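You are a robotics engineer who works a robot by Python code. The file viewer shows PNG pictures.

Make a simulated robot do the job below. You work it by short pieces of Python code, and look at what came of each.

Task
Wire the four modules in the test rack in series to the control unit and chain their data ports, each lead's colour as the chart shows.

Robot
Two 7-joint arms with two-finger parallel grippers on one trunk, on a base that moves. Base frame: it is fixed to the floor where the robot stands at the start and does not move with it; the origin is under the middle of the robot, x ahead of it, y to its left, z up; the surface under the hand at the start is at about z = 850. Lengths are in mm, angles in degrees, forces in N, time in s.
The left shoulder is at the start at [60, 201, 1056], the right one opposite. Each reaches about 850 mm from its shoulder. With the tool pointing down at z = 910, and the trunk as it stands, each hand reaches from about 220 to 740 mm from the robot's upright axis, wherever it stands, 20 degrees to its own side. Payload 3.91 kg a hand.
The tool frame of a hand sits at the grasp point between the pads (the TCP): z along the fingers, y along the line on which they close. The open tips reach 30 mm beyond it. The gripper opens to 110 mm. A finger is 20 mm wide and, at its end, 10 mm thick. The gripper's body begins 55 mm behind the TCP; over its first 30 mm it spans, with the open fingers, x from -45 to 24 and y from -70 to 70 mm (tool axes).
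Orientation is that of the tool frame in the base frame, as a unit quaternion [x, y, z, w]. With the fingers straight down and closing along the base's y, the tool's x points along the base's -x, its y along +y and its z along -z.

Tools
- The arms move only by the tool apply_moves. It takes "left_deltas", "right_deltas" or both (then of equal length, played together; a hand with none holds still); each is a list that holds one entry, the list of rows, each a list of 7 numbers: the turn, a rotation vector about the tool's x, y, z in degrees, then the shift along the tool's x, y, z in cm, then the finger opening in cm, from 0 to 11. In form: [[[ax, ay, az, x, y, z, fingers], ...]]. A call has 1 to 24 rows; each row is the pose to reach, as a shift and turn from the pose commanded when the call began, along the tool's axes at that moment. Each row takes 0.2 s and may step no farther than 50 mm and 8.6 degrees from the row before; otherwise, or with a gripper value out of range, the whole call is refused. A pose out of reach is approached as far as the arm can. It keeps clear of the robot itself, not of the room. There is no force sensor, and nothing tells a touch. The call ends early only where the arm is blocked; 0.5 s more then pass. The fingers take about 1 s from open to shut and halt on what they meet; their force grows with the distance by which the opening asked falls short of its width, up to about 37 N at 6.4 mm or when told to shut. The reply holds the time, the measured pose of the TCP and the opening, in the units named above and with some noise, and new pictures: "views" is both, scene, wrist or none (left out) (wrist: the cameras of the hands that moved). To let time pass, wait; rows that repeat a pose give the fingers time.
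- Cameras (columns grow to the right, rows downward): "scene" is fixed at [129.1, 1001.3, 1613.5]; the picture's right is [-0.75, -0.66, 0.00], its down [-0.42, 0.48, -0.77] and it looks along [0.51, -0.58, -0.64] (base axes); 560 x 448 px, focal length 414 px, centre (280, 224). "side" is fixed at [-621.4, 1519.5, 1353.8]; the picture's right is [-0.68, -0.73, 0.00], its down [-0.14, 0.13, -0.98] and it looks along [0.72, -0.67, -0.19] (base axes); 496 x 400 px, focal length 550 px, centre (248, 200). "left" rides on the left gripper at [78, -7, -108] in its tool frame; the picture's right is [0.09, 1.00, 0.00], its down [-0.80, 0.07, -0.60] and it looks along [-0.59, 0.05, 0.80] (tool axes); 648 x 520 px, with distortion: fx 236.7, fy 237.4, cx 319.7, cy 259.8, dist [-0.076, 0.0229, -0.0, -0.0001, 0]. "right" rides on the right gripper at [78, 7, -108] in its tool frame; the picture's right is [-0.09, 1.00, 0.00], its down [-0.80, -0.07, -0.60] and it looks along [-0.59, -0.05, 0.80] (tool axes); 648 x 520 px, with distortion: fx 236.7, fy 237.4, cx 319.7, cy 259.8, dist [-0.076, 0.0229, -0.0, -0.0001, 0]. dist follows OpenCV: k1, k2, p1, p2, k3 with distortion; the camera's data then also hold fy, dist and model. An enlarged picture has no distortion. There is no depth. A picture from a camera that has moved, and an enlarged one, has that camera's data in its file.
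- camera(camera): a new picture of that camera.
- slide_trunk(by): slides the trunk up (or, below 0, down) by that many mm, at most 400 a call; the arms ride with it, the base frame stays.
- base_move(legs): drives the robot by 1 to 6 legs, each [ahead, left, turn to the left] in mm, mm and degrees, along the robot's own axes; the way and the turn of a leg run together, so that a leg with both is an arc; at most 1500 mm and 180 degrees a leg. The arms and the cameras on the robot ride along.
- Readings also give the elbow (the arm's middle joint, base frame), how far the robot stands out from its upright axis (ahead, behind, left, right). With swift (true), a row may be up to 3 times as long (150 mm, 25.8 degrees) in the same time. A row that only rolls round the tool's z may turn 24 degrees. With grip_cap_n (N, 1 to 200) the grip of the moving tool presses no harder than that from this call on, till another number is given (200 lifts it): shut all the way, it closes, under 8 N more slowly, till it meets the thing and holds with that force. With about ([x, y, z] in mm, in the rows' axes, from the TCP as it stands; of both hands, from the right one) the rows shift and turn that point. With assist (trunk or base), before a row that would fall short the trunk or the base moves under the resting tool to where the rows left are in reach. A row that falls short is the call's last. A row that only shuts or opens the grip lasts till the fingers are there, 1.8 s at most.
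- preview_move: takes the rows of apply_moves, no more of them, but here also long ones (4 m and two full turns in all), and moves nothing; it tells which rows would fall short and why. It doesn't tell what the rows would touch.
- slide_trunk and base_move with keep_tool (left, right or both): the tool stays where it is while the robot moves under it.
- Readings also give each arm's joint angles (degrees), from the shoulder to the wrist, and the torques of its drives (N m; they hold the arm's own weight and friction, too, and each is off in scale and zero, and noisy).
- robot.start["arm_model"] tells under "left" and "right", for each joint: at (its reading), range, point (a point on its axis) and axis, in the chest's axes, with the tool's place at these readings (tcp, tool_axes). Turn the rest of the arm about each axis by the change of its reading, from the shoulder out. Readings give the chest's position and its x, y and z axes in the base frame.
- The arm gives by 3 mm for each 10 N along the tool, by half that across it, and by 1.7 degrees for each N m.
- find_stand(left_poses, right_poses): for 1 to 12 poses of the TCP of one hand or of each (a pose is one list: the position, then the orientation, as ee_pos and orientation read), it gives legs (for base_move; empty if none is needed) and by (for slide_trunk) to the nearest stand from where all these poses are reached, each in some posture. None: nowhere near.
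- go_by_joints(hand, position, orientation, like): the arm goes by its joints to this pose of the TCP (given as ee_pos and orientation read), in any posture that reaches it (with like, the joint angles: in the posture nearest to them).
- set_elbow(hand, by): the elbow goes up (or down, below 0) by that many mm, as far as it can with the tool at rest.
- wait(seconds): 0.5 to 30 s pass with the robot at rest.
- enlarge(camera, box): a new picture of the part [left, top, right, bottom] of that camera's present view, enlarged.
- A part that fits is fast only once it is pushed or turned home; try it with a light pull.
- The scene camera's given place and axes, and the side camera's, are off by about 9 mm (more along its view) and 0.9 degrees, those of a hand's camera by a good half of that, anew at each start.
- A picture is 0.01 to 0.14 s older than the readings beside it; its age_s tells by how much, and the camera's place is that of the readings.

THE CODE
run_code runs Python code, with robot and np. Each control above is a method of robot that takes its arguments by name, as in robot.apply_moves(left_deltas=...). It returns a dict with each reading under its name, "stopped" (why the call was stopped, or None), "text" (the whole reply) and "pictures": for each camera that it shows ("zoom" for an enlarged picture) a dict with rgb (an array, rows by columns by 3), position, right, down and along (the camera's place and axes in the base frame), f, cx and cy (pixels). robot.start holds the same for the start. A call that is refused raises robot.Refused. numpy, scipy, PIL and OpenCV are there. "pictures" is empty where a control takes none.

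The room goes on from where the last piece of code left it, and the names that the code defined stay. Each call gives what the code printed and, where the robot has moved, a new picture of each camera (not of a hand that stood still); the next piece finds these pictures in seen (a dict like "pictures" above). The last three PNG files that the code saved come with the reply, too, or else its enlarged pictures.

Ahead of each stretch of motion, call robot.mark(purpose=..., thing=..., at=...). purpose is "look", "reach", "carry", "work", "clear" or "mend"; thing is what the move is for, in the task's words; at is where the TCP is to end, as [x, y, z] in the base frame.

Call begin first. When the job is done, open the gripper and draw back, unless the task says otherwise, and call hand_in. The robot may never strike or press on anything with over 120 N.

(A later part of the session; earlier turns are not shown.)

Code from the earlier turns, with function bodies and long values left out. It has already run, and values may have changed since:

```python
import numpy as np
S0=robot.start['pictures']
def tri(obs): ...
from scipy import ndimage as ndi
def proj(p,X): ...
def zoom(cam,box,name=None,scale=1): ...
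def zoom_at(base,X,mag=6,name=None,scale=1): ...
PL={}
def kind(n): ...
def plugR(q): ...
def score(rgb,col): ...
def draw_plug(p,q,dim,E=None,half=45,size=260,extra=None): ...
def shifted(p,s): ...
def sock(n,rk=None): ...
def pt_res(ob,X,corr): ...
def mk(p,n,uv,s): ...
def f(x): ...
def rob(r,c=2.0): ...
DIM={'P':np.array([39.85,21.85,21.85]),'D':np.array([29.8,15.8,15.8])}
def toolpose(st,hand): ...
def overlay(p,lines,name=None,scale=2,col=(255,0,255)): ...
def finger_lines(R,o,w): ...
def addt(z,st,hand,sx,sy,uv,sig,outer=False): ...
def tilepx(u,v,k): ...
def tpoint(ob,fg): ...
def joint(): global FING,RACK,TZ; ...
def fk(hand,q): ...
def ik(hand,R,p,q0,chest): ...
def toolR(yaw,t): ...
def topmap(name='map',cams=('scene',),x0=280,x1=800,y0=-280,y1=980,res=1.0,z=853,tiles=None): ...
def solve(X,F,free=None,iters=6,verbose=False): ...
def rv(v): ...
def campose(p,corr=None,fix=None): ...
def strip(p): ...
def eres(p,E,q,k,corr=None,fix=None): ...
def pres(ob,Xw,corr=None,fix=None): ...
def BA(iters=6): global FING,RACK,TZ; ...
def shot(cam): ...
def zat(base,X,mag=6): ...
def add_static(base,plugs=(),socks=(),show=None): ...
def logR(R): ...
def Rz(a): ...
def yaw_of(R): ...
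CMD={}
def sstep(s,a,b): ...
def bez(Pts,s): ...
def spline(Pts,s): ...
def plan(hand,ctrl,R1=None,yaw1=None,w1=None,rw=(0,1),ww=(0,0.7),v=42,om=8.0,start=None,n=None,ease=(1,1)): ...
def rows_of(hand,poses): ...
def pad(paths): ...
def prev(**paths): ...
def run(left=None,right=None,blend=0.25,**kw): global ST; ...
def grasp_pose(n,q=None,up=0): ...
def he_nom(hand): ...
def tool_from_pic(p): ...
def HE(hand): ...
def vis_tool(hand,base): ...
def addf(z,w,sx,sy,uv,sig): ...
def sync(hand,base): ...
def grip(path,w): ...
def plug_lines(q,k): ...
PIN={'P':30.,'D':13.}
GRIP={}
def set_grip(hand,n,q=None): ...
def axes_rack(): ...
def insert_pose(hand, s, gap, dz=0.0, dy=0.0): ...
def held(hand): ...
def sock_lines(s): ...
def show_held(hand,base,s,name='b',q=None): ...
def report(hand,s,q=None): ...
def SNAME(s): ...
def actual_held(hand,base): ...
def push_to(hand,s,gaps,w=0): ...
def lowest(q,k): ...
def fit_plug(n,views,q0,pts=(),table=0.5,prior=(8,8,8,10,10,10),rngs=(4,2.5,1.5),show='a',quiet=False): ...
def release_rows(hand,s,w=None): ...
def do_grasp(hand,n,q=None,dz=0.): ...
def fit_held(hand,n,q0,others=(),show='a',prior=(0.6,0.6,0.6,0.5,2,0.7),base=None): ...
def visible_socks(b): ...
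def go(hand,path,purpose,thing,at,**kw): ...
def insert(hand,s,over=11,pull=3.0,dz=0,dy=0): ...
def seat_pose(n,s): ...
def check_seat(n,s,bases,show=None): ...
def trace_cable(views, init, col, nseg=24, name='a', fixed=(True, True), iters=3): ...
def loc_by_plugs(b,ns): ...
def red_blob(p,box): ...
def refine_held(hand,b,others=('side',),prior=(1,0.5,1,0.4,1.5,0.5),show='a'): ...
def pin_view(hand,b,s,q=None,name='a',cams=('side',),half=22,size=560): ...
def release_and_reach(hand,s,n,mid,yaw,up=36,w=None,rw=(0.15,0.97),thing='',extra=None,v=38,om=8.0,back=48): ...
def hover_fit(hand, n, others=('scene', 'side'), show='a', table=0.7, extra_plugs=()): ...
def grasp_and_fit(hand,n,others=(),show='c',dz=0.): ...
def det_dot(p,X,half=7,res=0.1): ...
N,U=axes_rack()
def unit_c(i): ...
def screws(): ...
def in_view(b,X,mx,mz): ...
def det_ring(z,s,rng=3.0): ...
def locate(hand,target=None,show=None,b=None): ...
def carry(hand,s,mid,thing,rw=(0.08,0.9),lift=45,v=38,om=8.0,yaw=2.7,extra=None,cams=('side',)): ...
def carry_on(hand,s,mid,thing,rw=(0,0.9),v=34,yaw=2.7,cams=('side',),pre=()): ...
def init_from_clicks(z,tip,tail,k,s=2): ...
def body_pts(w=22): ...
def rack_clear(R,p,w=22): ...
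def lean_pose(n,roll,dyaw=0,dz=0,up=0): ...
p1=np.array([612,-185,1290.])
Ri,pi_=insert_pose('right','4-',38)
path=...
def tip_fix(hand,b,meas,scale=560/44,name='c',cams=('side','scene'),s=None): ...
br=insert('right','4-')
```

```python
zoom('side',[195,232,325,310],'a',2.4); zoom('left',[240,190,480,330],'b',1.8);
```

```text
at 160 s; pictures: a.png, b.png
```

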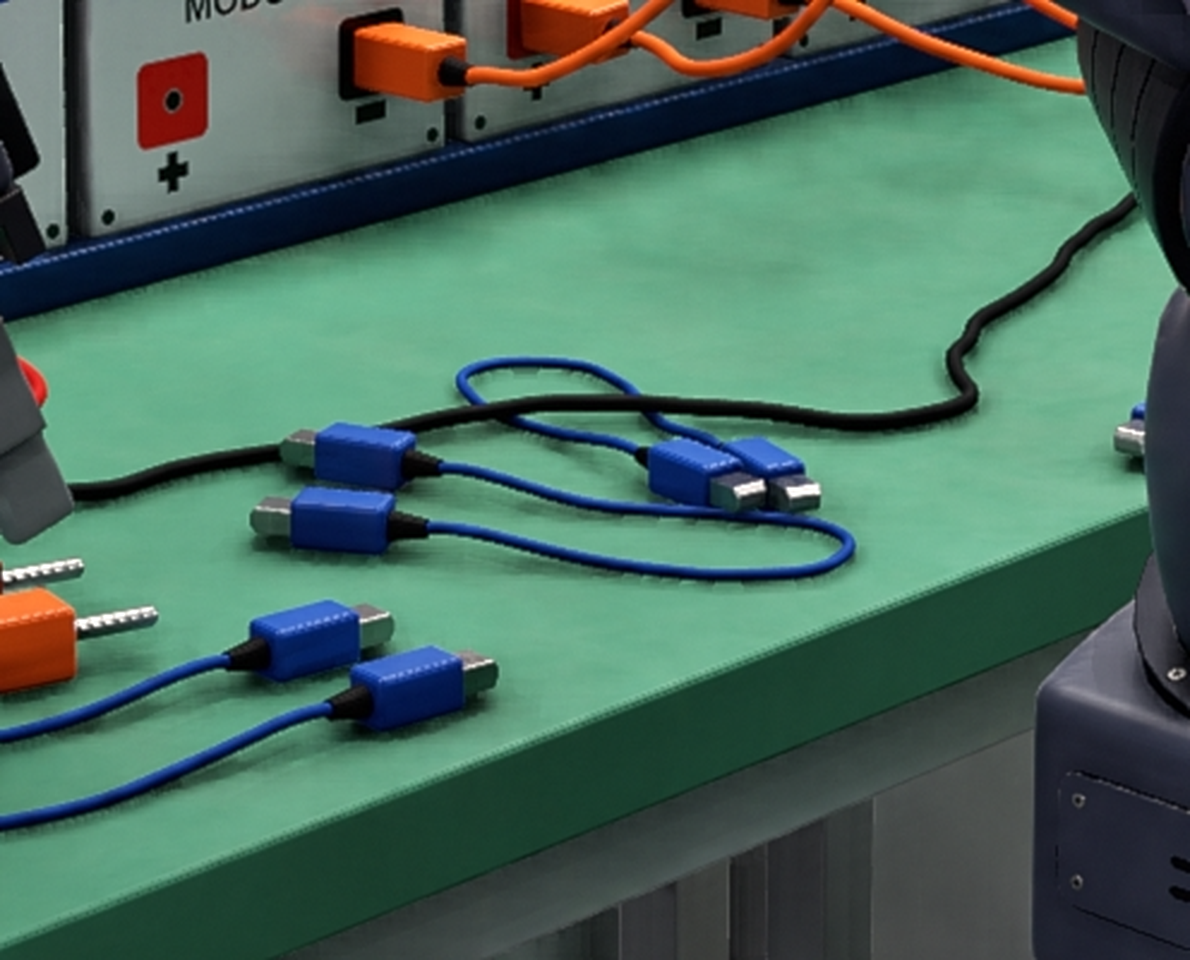

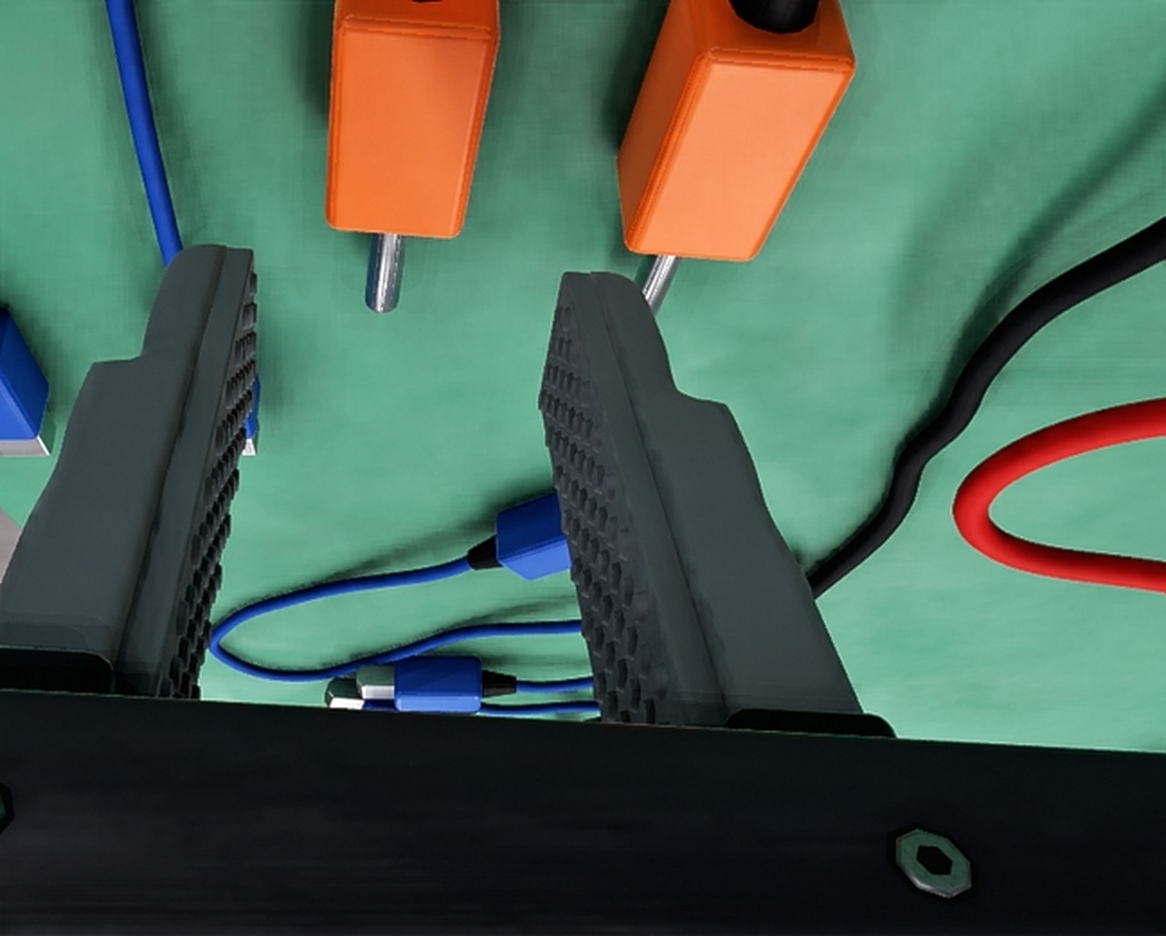

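```python
import inspect
for h in ('left','right'):
    print(h, np.round(CMD[h]['p'],1), CMD[h]['w'], CMD[h].get('yaw'))
print({k:np.round(v,1) for k,v in PL.items()})
from PIL import Image
b=shot('scene'); 
Image.fromarray(b['rgb']).resize((1120,896),Image.LANCZOS).save('scene.png')
b=shot('side'); 
Image.fromarray(b['rgb']).resize((992,800),Image.LANCZOS).save('side.png')
```

```text
left [466.1 707.  929.7] 38.0 -102.3953029928776
right [740.9 -85.1 941.9] 0 2.5477022085597003
{'O1a': array([ 636.4,  -95.5,  860.6, -128.9,    0.3,    0.5]), 'O1b': array([597.2, -57. , 860.4, -87.3,   0.1,   0.1]), 'Ra': array([662.4, 129.6, 860.3,  -5.7,   0. ,  -0.1]), 'Rb': array([622.6, 702.1, 860.8,  63.3,  -0. ,  -2.8]), 'Ka': array([677.5, 439.4, 860.3, 110. ,   0. ,   0. ]), 'Kb': array([625.7, 447.5, 860.3,  72.8,   0. ,  -0.6]), 'O2a': array([569.3, 407.2, 863.3, 110. ,   8.1,   1.5]), 'O2b': array([469.6, 484.8, 860.3, 122. ,   0. ,   0. ]), 'B2a': array([ 445. ,  341.4,  857.2, -175. ,   -0.5,   -0.6]), 'B2b': array([ 434.5,  387. ,  857.3, -182.2,   -0.5,   -0.3]), 'B3a': array([426.5, 228.7, 857.3,  87.1,   0. ,   0. ]), 'B3b': array([378.7, 231.3, 857.3,  87. ,   0. ,   0. ]), 'B1a': array([521.6, 511.5, 857.1,  34.1,  -0.4,   0.3]), 'B1b': array([483.2, 548.5, 857.4,  34.5,   0.2,   0.4]), 'O3a': array([ 510.5,  687.2,  860.3, -102.5,    0. ,    0. ]), 'O3b': array([ 463.7,  697.7,  860.3, -102.4,    0. ,    0. ]), 'B4a': array([413.5, 627.3, 857.3, -95. ,   0. ,   0. ]), 'B4b': array([365.6, 631.5, 857.3, -94.8,   0. ,   0. ])}
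at 160 s; pictures: scene.png, side.png
```

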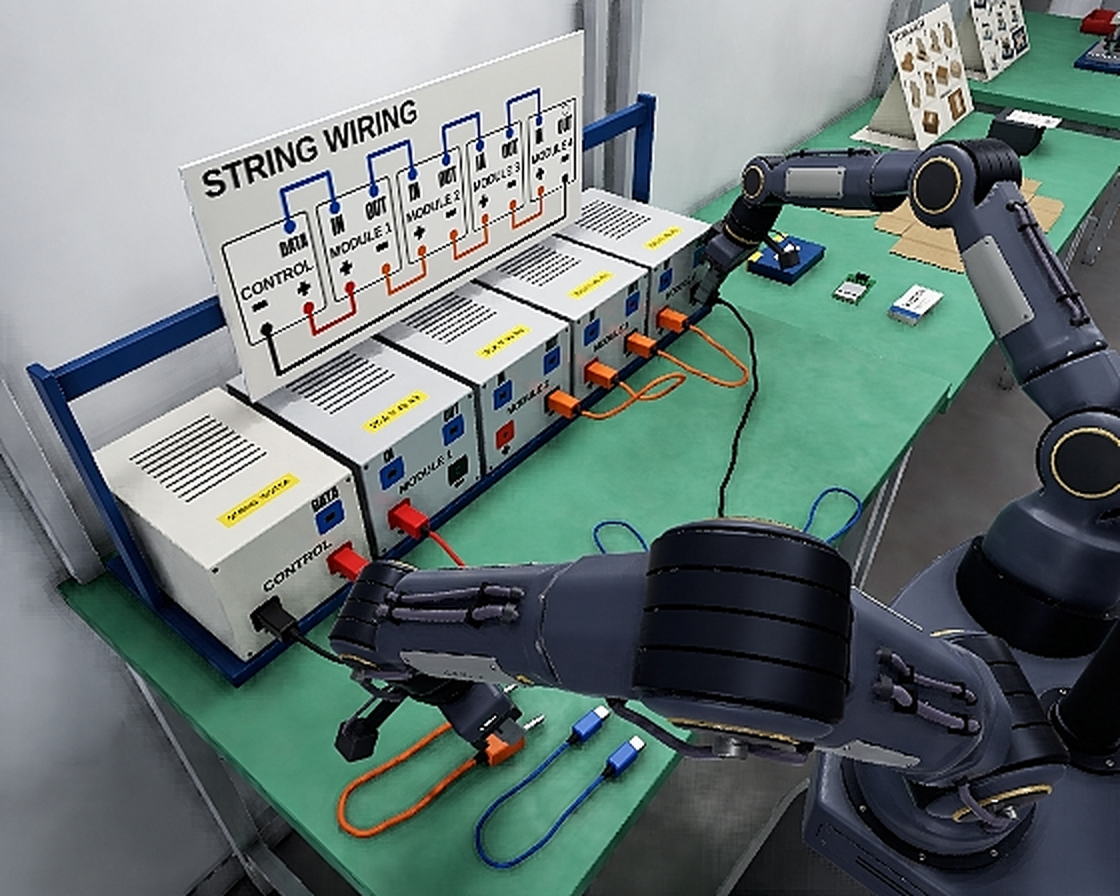

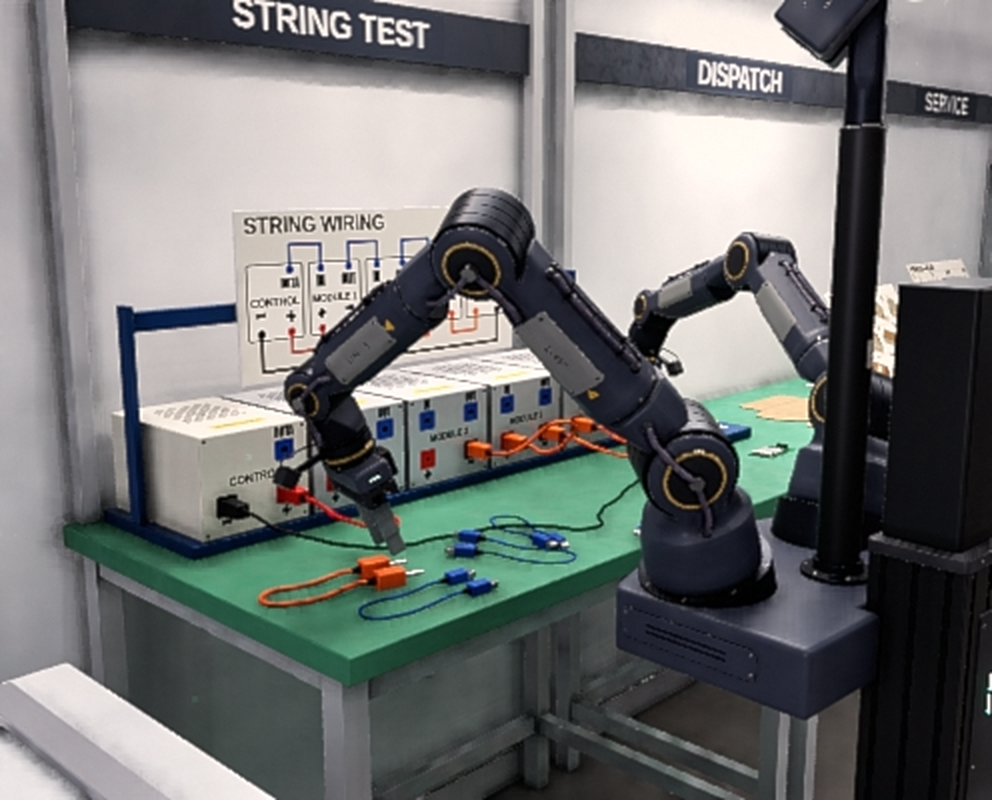

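```python
PL['B3a']=np.array([385,275,857.3,90,0,0.]); PL['B3b']=np.array([360,270,857.3,90,0,0.])
Rg,pg=grasp_pose('B3a',up=85); rel=release_rows('right','4-'); c=rel[-1]
path=rel+plan('right',[c['p']-c['R'][:,2]*50,[620,0,1040],[470,150,1020],pg],Rg,90,32,rw=(0.15,0.97),start=c,v=40,om=8.0)
print(len(path),pg)
r=prev(right=path)
```

```text
19 [385.   263.9  967.99]
{'right': 19} every row is in reach
at 160 s; pictures: scene, side
```

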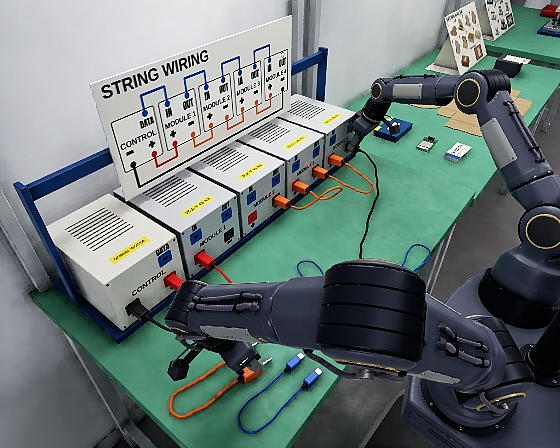

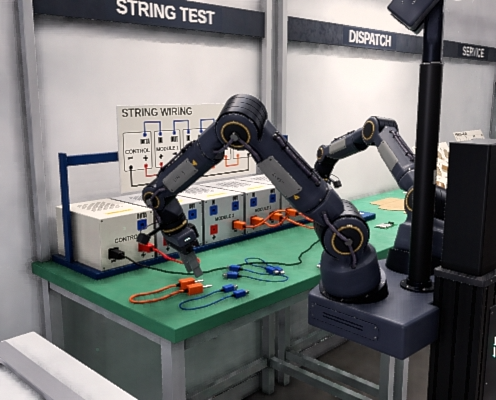

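```python
go('right',path,'clear','let go of the black plug in module 4 minus and wait above the blue lead',pg)
q=check_seat('Ka','4-',[S0['scene']],show='b'); PL['Ka']=q
b=hover_fit('left','O3b')
```

```text
{'right': 19} every row is in reach
t=164.5 right rows=19 pos=[382.9 263.4 969.1] err=[-2.1  -0.5   1.11] rot err=[ 0.09 -0.35  0.2 ] w=31.6 q=[-13.  15.  11. 128. -10.  40. -58.] chest z=1053.8
4- offset from seated (N,U,z) [ 0.56  0.03 -0.08] angles [-0.03 -0.06  2.76] inliers 69
O3b [ 463.66  697.88  860.25 -102.68   -0.24   -0.01] sd [0.24 0.25 0.23 1.1  0.85 1.49] low -0.1 [(46, 0.04), (61, 0.05)]
sync left [-0.55 -0.98  0.39] [-0.08 -0.03  0.05]
O3b [ 463.7   697.85  860.22 -102.56   -0.16   -0.14] sd [0.19 0.22 0.18 0.38 0.62 0.73] low -0.1 hand edges 85 0.04
at 165 s; pictures: scene, right, side, b.png, a.png
```

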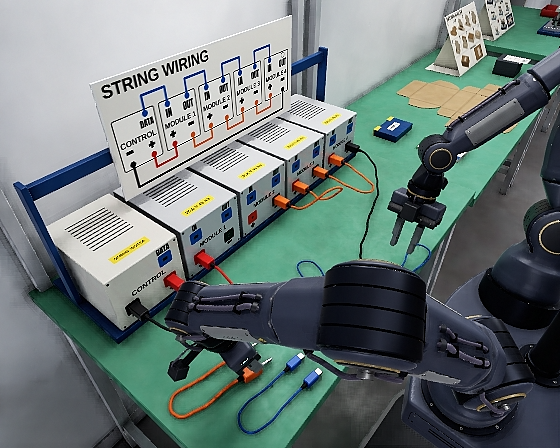

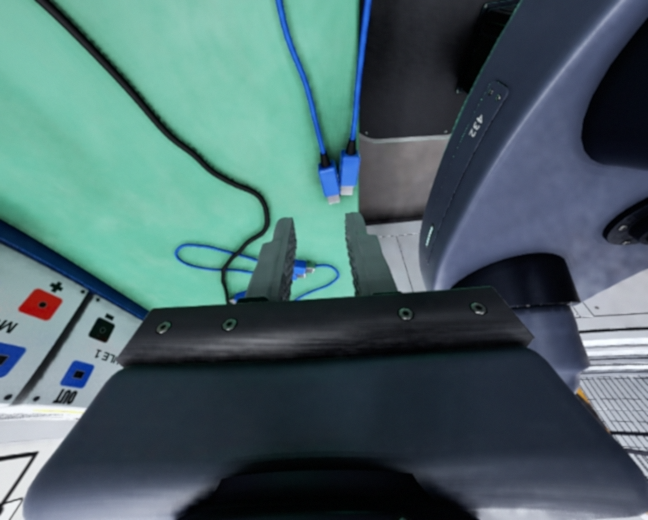

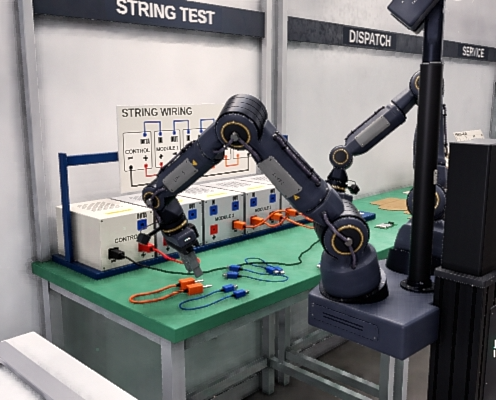

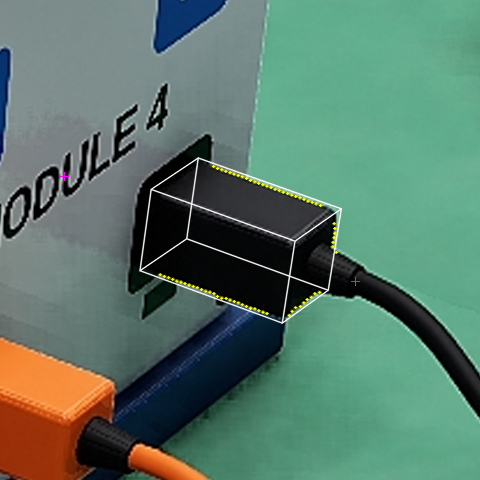

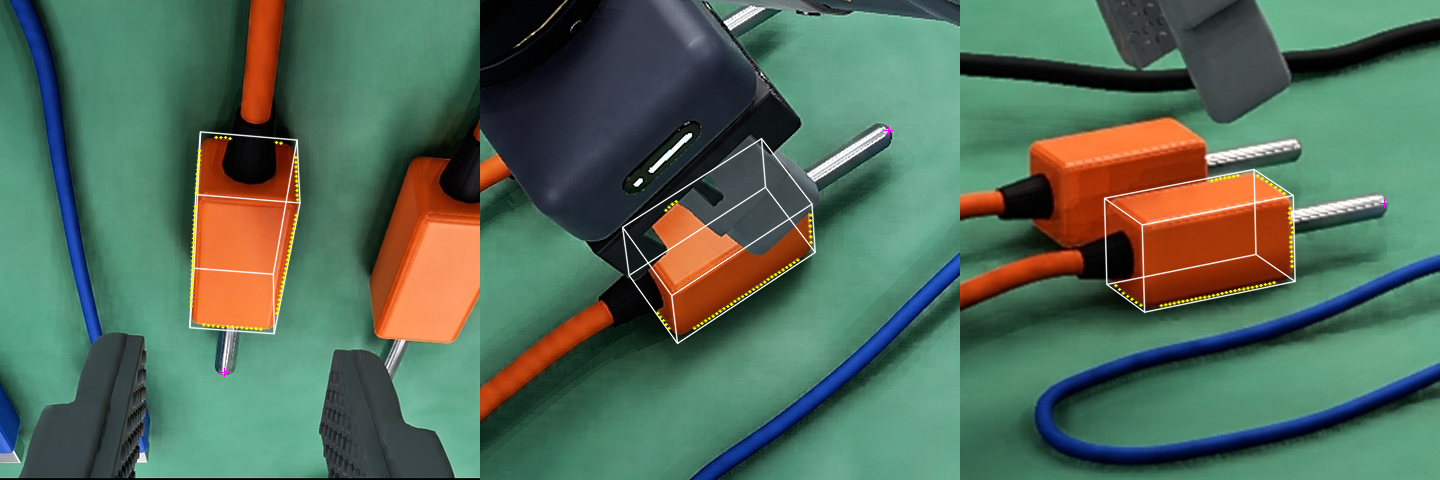

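```python
robot.mark(purpose='reach',thing='orange lead for module 1 minus to module 2 plus',at=list(map(float,grasp_pose('O3b')[1])))
b=grasp_and_fit('left','O3b',others=('side',))
print(GRIP['left'])
```

```text
t=166.7 left rows=7 pos=[467.8 708.3 882.8] err=[ 1.9   0.55 -1.53] rot err=[-0.4   0.11 -0.2 ] w=20.5 q=[  51.   33.   25.   96.  -16.   60. -122.] chest z=1053.8
O3b [ 463.89  698.06  860.47 -102.06   -0.21   -0.37] sd [0.11 0.24 0.18 0.34 0.49 0.59] low 0.1 [(58, 0.18), (53, 0.12)]
grip [-0.17  0.14 25.82] [-0.37 -0.06  0.49]
{'n': 'O3b', 'R': array([[-0.93,  0.01, -0.37],
       [ 0.01,  1.  ,  0.01],
       [ 0.37,  0.  , -0.93]]), 't': array([-0.17,  0.14, 25.82])}
at 167 s; pictures: scene, left, side, c.png
```

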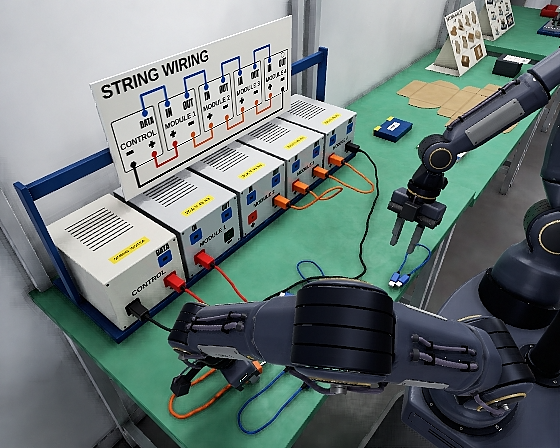

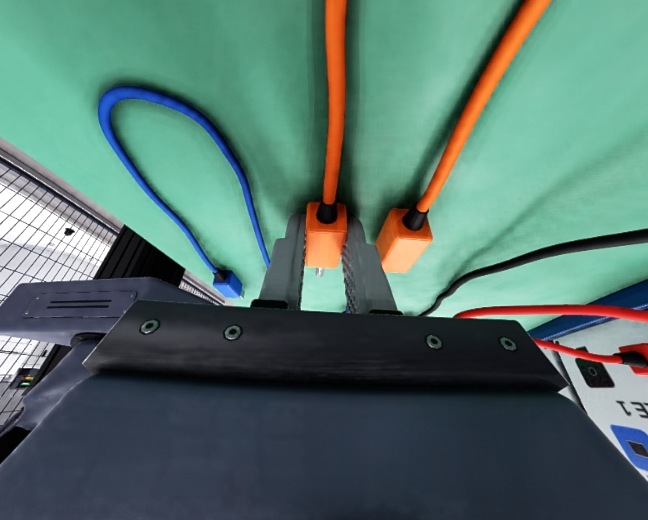

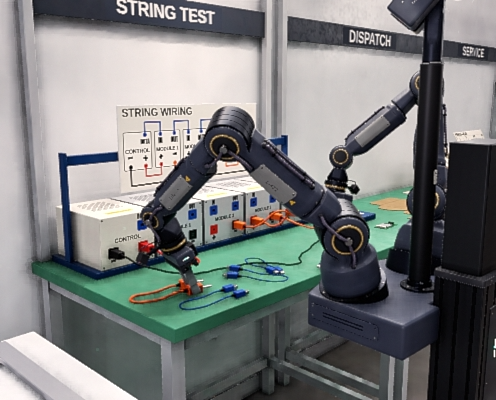

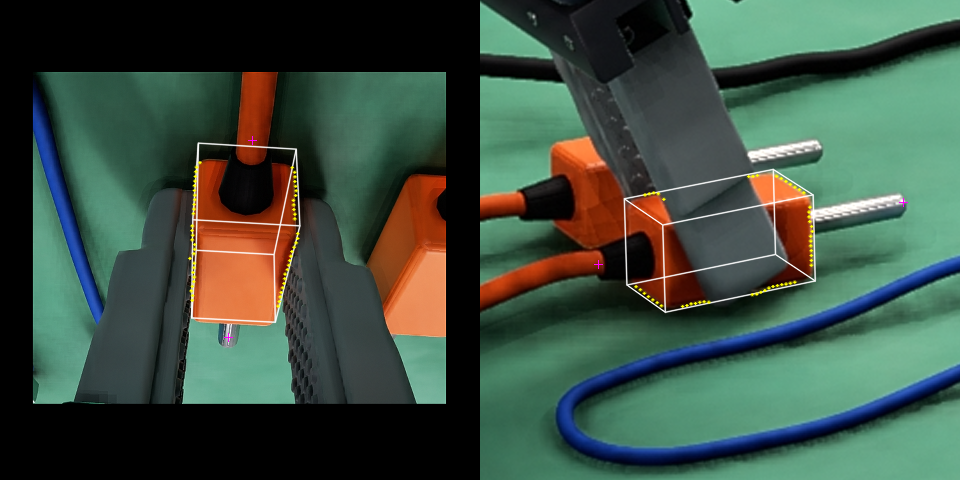

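```python
c=CMD['left']['p']
path=plan('left',[c+[2,8,60],[490,735,1080],[515,715,1225],[575,610,1272],[680,525,1262]],toolR(2.7,36),2.7,rw=(0.25,0.97),v=36,om=7.5)
print(len(path)); r=prev(left=path)
for q in path: print(np.round(q['p']),round(q['yaw']))
```

```text
21
{'left': 21} every row is in reach
[467. 710. 900.] -103
[469. 714. 930.] -103
[473. 718. 966.] -103
[ 478.  722. 1001.] -103
[ 483.  725. 1037.] -101
[ 489.  727. 1072.] -95
[ 495.  727. 1105.] -88
[ 500.  724. 1134.] -81
[ 506.  719. 1159.] -73
[ 513.  711. 1182.] -66
[ 521.  700. 1202.] -58
[ 530.  686. 1219.] -51
[ 540.  670. 1234.] -44
[ 552.  653. 1245.] -36
[ 567.  634. 1253.] -29
[ 583.  615. 1259.] -21
[ 603.  594. 1262.] -14
[ 626.  572. 1264.] -6
[ 652.  548. 1264.] 0
[ 672.  532. 1263.] 3
[ 680.  525. 1262.] 3
at 167 s; pictures: scene, side
```

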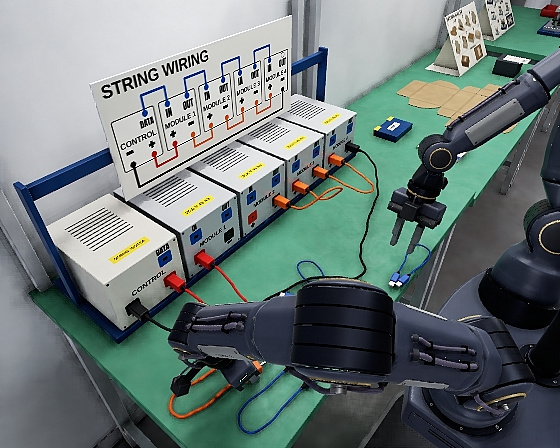

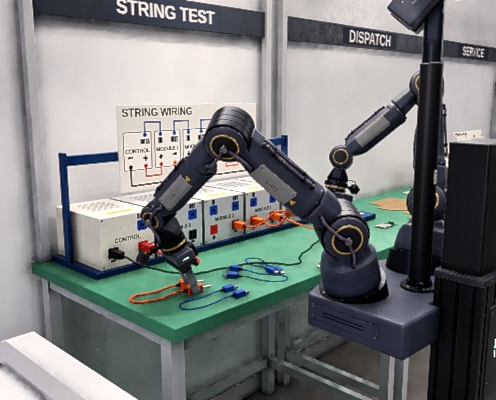

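```python
path=plan('left',[c+[2,8,60],[488,735,1080],[505,715,1240],[565,605,1285],[680,525,1262]],toolR(2.7,36),2.7,rw=(0.25,0.97),v=36,om=7.5)
go('left',path,'carry','orange lead to module 2 plus',insert_pose('left','2+',0.4)[1])
X=[630,525,940]
za=zoom_at(S0['scene'],X,3,'a',1.5); zb=zoom_at(S0['side'],X,4,'b',1.5)
```

```text
{'left': 22} every row is in reach
t=171.7 left rows=22 pos=[ 681.2  525.8 1261.3] err=[ 1.2  0.8 -0.7] rot err=[ 0.06 -0.25 -0.27] w=20.5 q=[ -1.  27.  30.  58. -47.  74.  25.] chest z=1053.6
at 174 s; pictures: scene, left, side, a.png, b.png
```

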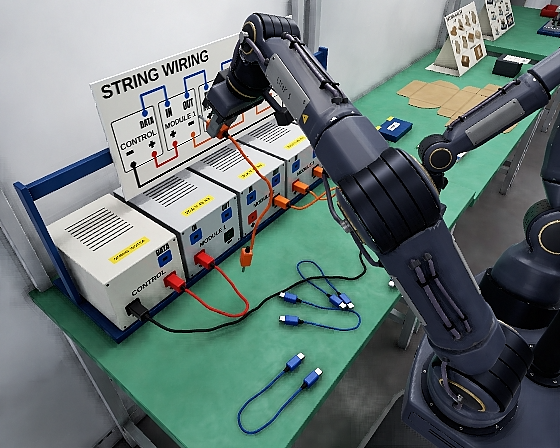

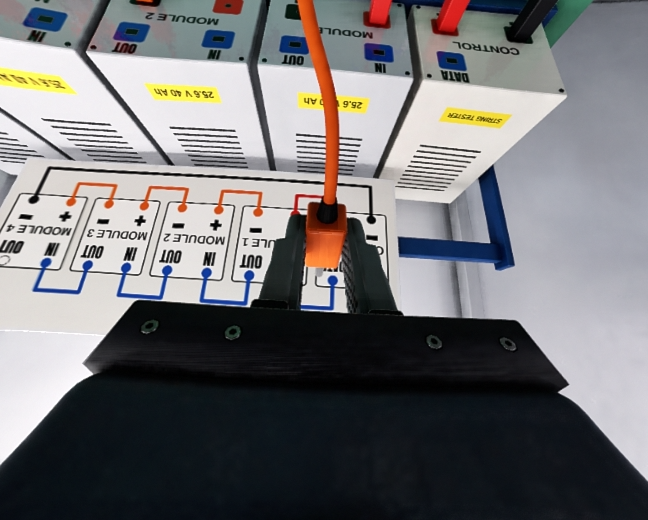

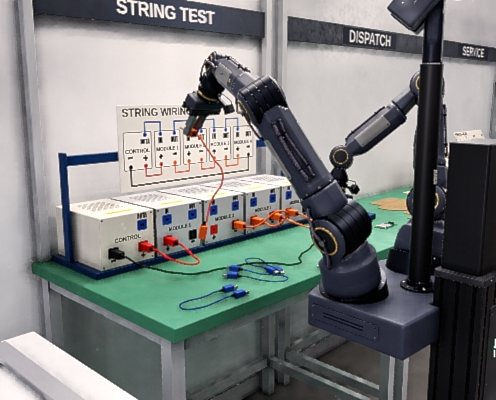

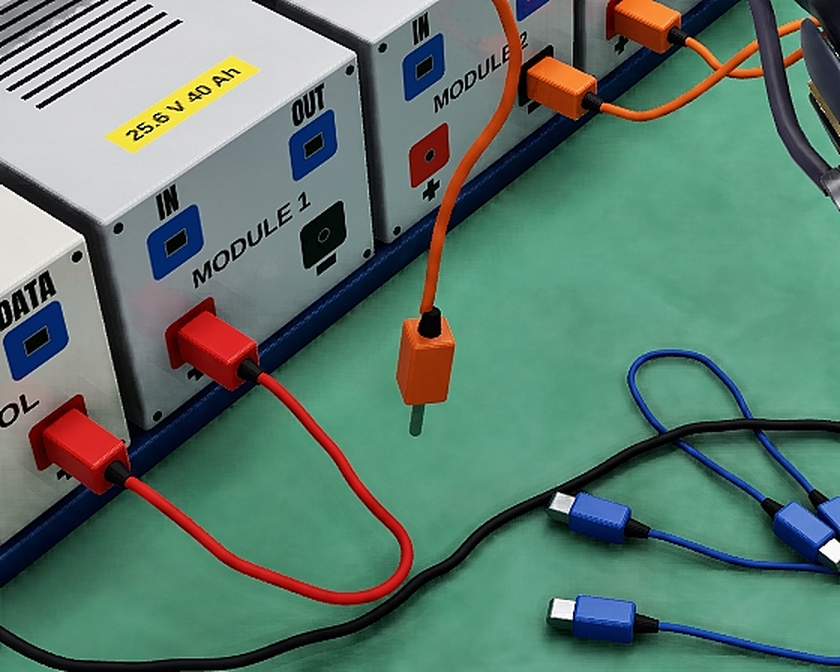

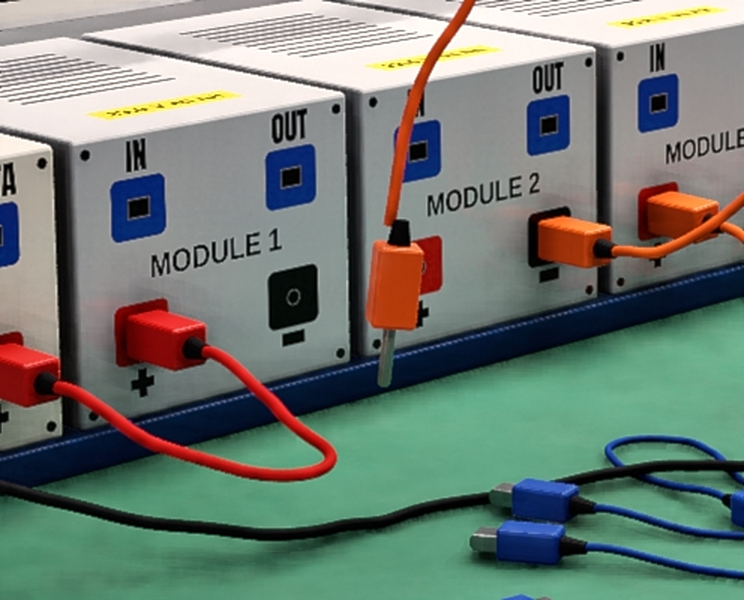

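```python
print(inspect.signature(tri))
print(tri([za,zb],[np.array([415,434])/1.5,np.array([384,385])/1.5]))
for i in range(4):
    za=zoom_at(S0['scene'],X,4); zb=zoom_at(S0['side'],X,6)
    out=[]
    for z in (za,zb):
        m=score(z['rgb'],'O')>0.15
        m=ndi.binary_opening(m,np.ones((17,17))); lab,nn=ndi.label(m); cs=ndi.center_of_mass(m,lab,range(1,nn+1))
        cs=[np.array([c_[1],c_[0]]) for c_ in cs]; u0=proj(z,np.array([620,530,960.])); out.append(min(cs,key=lambda c_:np.linalg.norm(c_-u0)))
    print(tri([za,zb],out))
```

```text
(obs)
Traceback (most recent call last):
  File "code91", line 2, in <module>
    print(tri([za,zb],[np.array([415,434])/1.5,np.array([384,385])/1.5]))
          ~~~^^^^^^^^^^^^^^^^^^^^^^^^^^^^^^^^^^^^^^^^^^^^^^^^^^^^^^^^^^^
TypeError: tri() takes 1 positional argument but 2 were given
at 174 s; pictures: none, as the robot has not moved
```

```python
print(tri([(za,np.array([415,434])/1.5),(zb,np.array([384,385])/1.5)]))
for i in range(4):
    za=zoom_at(S0['scene'],X,4); zb=zoom_at(S0['side'],X,6)
    out=[]
    for z in (za,zb):
        m=score(z['rgb'],'O')>0.15
        m=ndi.binary_opening(m,np.ones((17,17))); lab,nn=ndi.label(m); cs=ndi.center_of_mass(m,lab,range(1,nn+1))
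        cs=[np.array([c_[1],c_[0]]) for c_ in cs]; u0=proj(z,np.array([620,530,960.])); out.append(min(cs,key=lambda c_:np.linalg.norm(c_-u0)))
    print(tri(list(zip([za,zb],out))))
```

```text
(array([602.58, 549.34, 907.61]), [6.8, 6.8])
(array([611.9 , 546.67, 956.22]), [0.2, 0.2])
(array([611.89, 546.67, 956.22]), [0.3, 0.3])
(array([611.94, 546.65, 956.18]), [0.2, 0.2])
(array([612.04, 546.52, 956.14]), [0.2, 0.2])
at 176 s; pictures: 764_zoom.png, 765_zoom.png, 766_zoom.png
```

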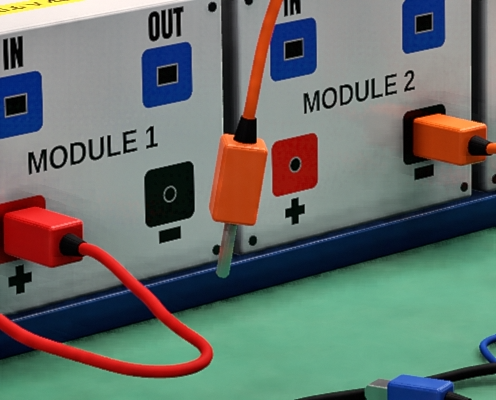

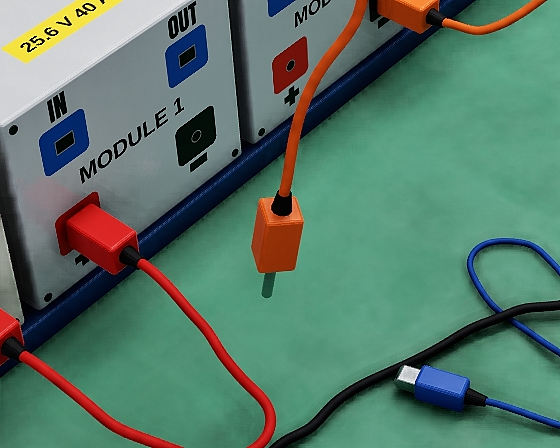

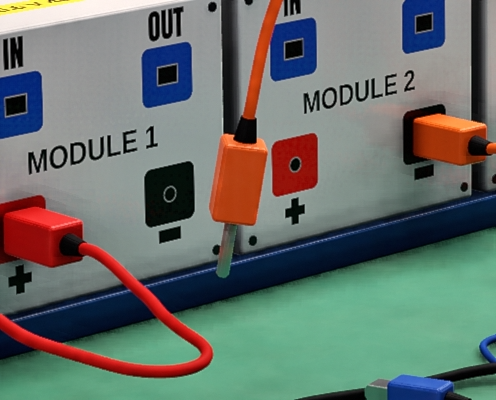

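```python
b=carry_on('left','2+',[[722,497,1218],[700,468,1150],[660,428,1062],[640,398,985]],'orange lead',rw=(0.15,0.9),v=30,cams=('side','scene'))
```

```text
{'left': 15} every row is in reach
t=179.2 left rows=15 pos=[682.3 392.  936.6] err=[-0.7  -0.45 -1.33] rot err=[0.2  0.15 0.22] w=20.5 q=[ -6.  52.  21.  79. -59.  51.  55.] chest z=1053.4
left47 [-0.05  0.   -0.06 -1.05  0.34  0.35] sd [0.4  0.38 0.44] {'1-': 0.2, 's1Lb': 0.3, 's1Rb': 0.5, 's3Lb': 0.4, 'ring': 0.0}
sync left [-1.08  0.18 -0.76] [0.08 0.04 0.18]
tip (N,U,z) [-9.28  0.44 -1.16] front [-39.28   0.31  -1.12] ang [0.24 0.07 0.14]
at 179 s; pictures: scene, left, side, b.png, a.png
```

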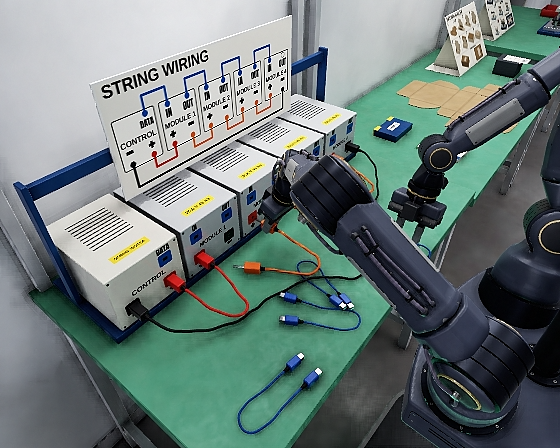

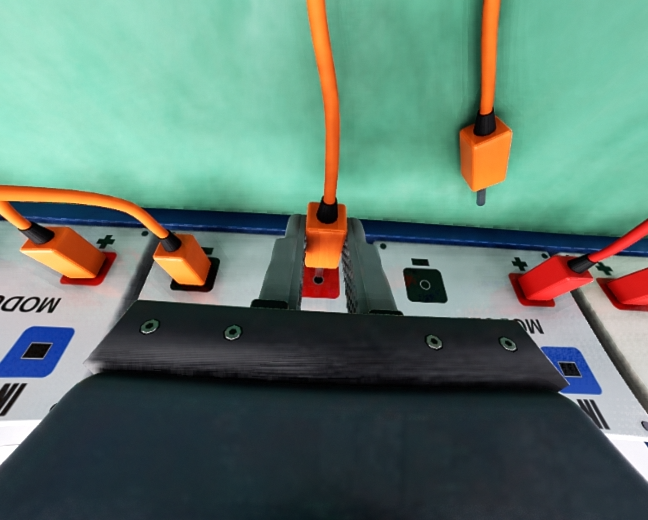

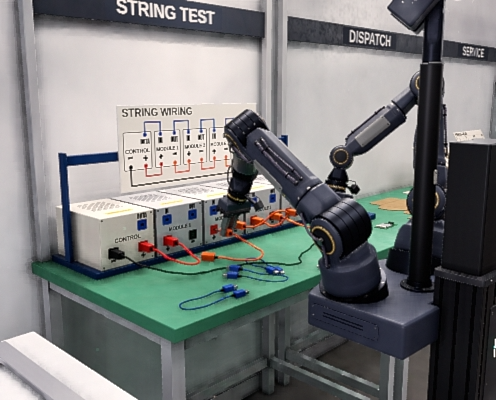

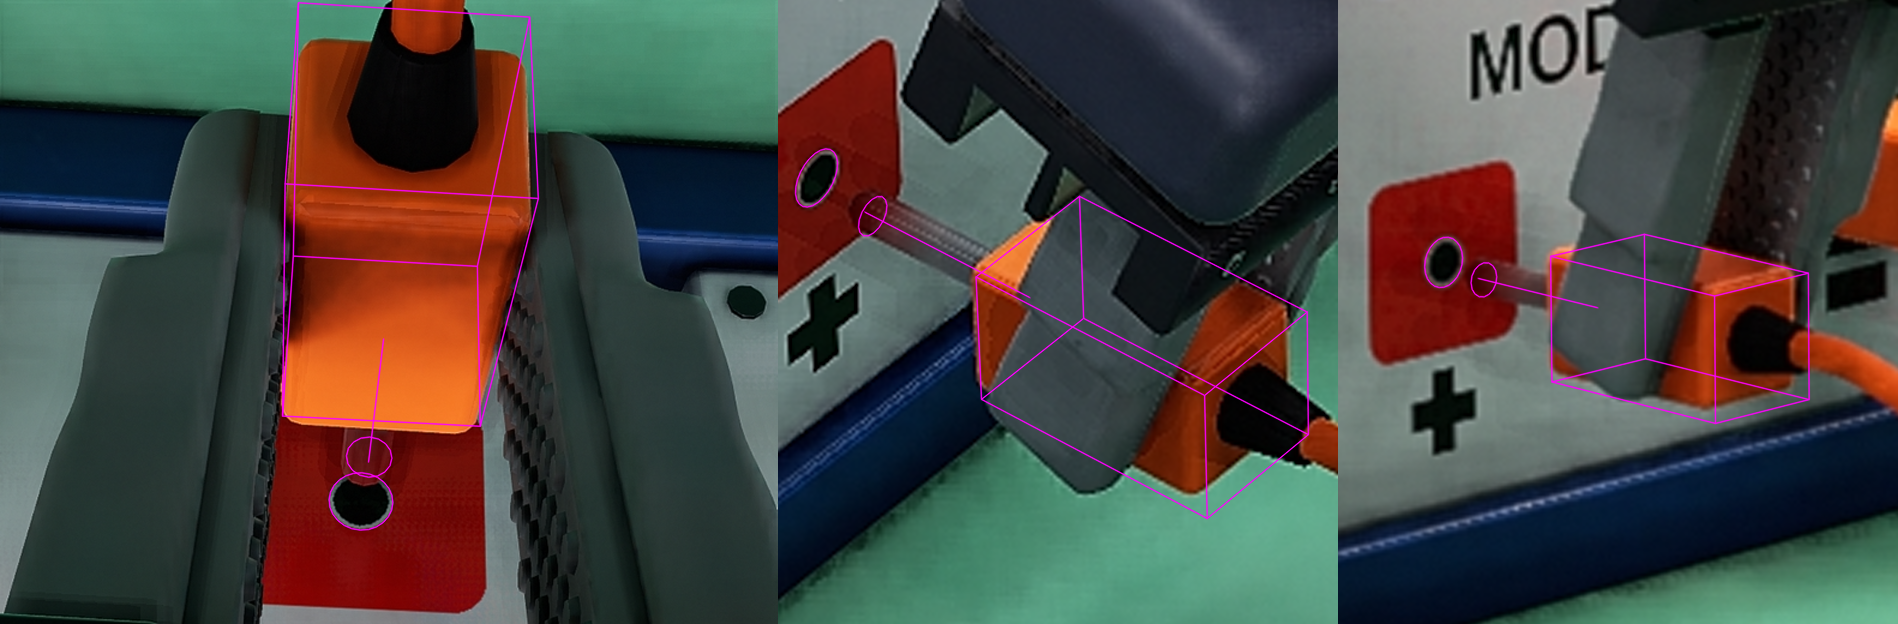

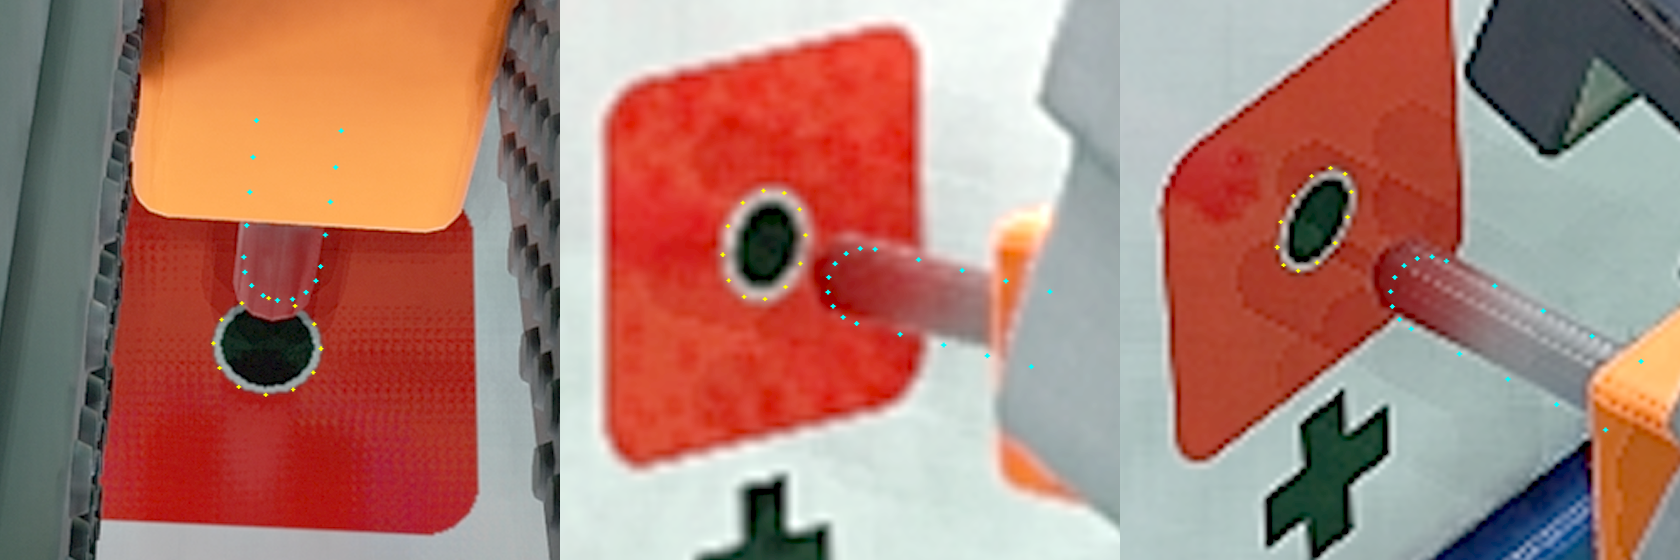

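```python
def refit(hand,b,s,cams=('scene','side'),shift=0.,rngs=(3,2,1.2),prior=(2,2,2,1.5,2,1.5)):
    n=GRIP[hand]['n']; q0=held(hand).copy(); q0[:3]+=N*shift
    q=fit_plug(n,[zat(b,q0[:3],4)]+[zoom_at(S0[c_],q0[:3],6) for c_ in cams],q0,table=0,prior=prior,rngs=rngs,show='c')
    set_grip(hand,n,q); report(hand,s); pin_view(hand,b,s,cams=cams[::-1]); return q
q=refit('left',b,'2+',shift=2.5)
```

```text
O3b [693.62 393.3  914.     2.6    1.35   0.57] sd [0.19 0.11 0.18 0.43 0.74 0.77] low 53.2 [(62, 0.08), (48, 0.12), (45, 0.2)]
grip [-2.53  0.07 25.63] [0.06 1.23 0.12]
tip (N,U,z) [-7.18  0.04 -1.22] front [-37.17   0.1   -0.51] ang [-0.12  1.35  0.57]
at 179 s; pictures: c.png, a.png
```

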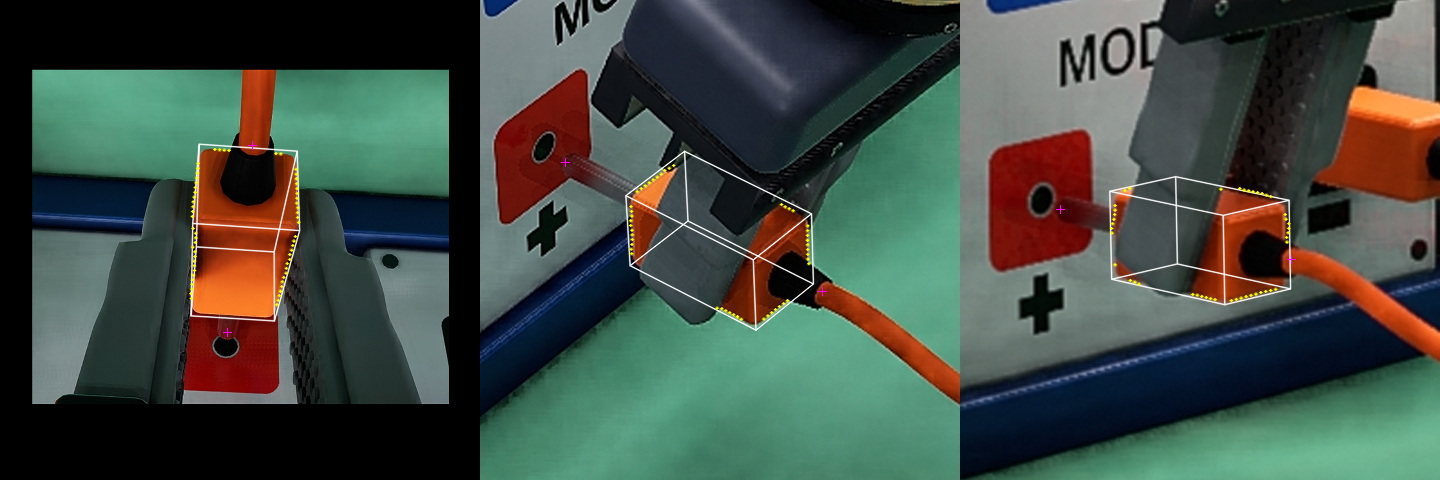

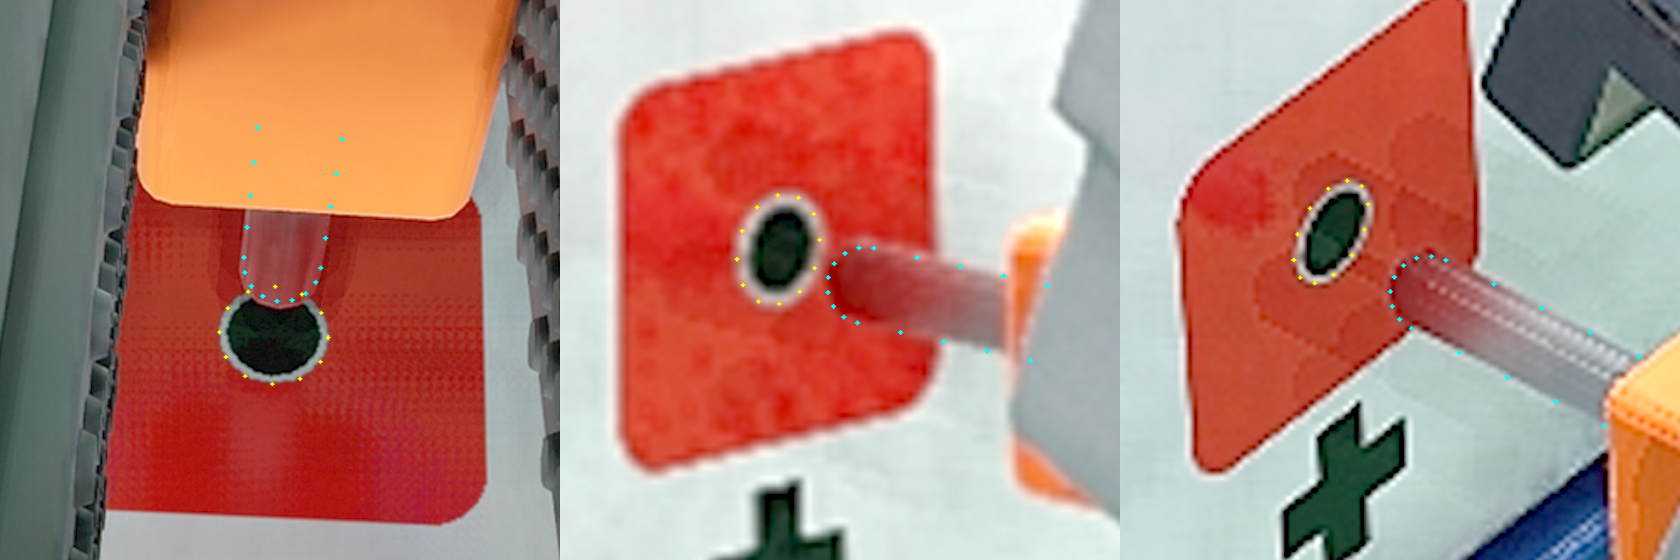

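```python
b=insert('left','2+',dz=-0.3)
z=zoom_at(S0['scene'],[640,490,860],6,'a',2)
```

```text
t=181.7 left rows=11 pos=[718.6 393.9 935.2] err=[ 3.26 -0.27 -1.1 ] rot err=[0.09 0.02 0.1 ] w=20.5 q=[ -6.  56.  20.  70. -58.  52.  51.] chest z=1054.3
torque change [-1.76  0.07  0.93  0.97  0.45 -0.06 -0.08]
left48 [ 0.04  0.02 -0.01 -0.31  0.53 -0.11] sd [0.36 0.4  0.4 ] {'1-': 0.3, 's1Lb': 0.1, 's1Rb': 0.2, 's2Lb': 0.3, 's3Lb': 0.1}
tool vs cmd (N,U,z) [2.94 0.04 0.06] [-0.13 -0.04  0.09]
tip (N,U,z) [29.96  0.09 -0.2 ] front [-0.04  0.05 -0.22] ang [ 0.09 -0.04 -0.13]
at 182 s; pictures: scene, left, side, b.png, a.png
```

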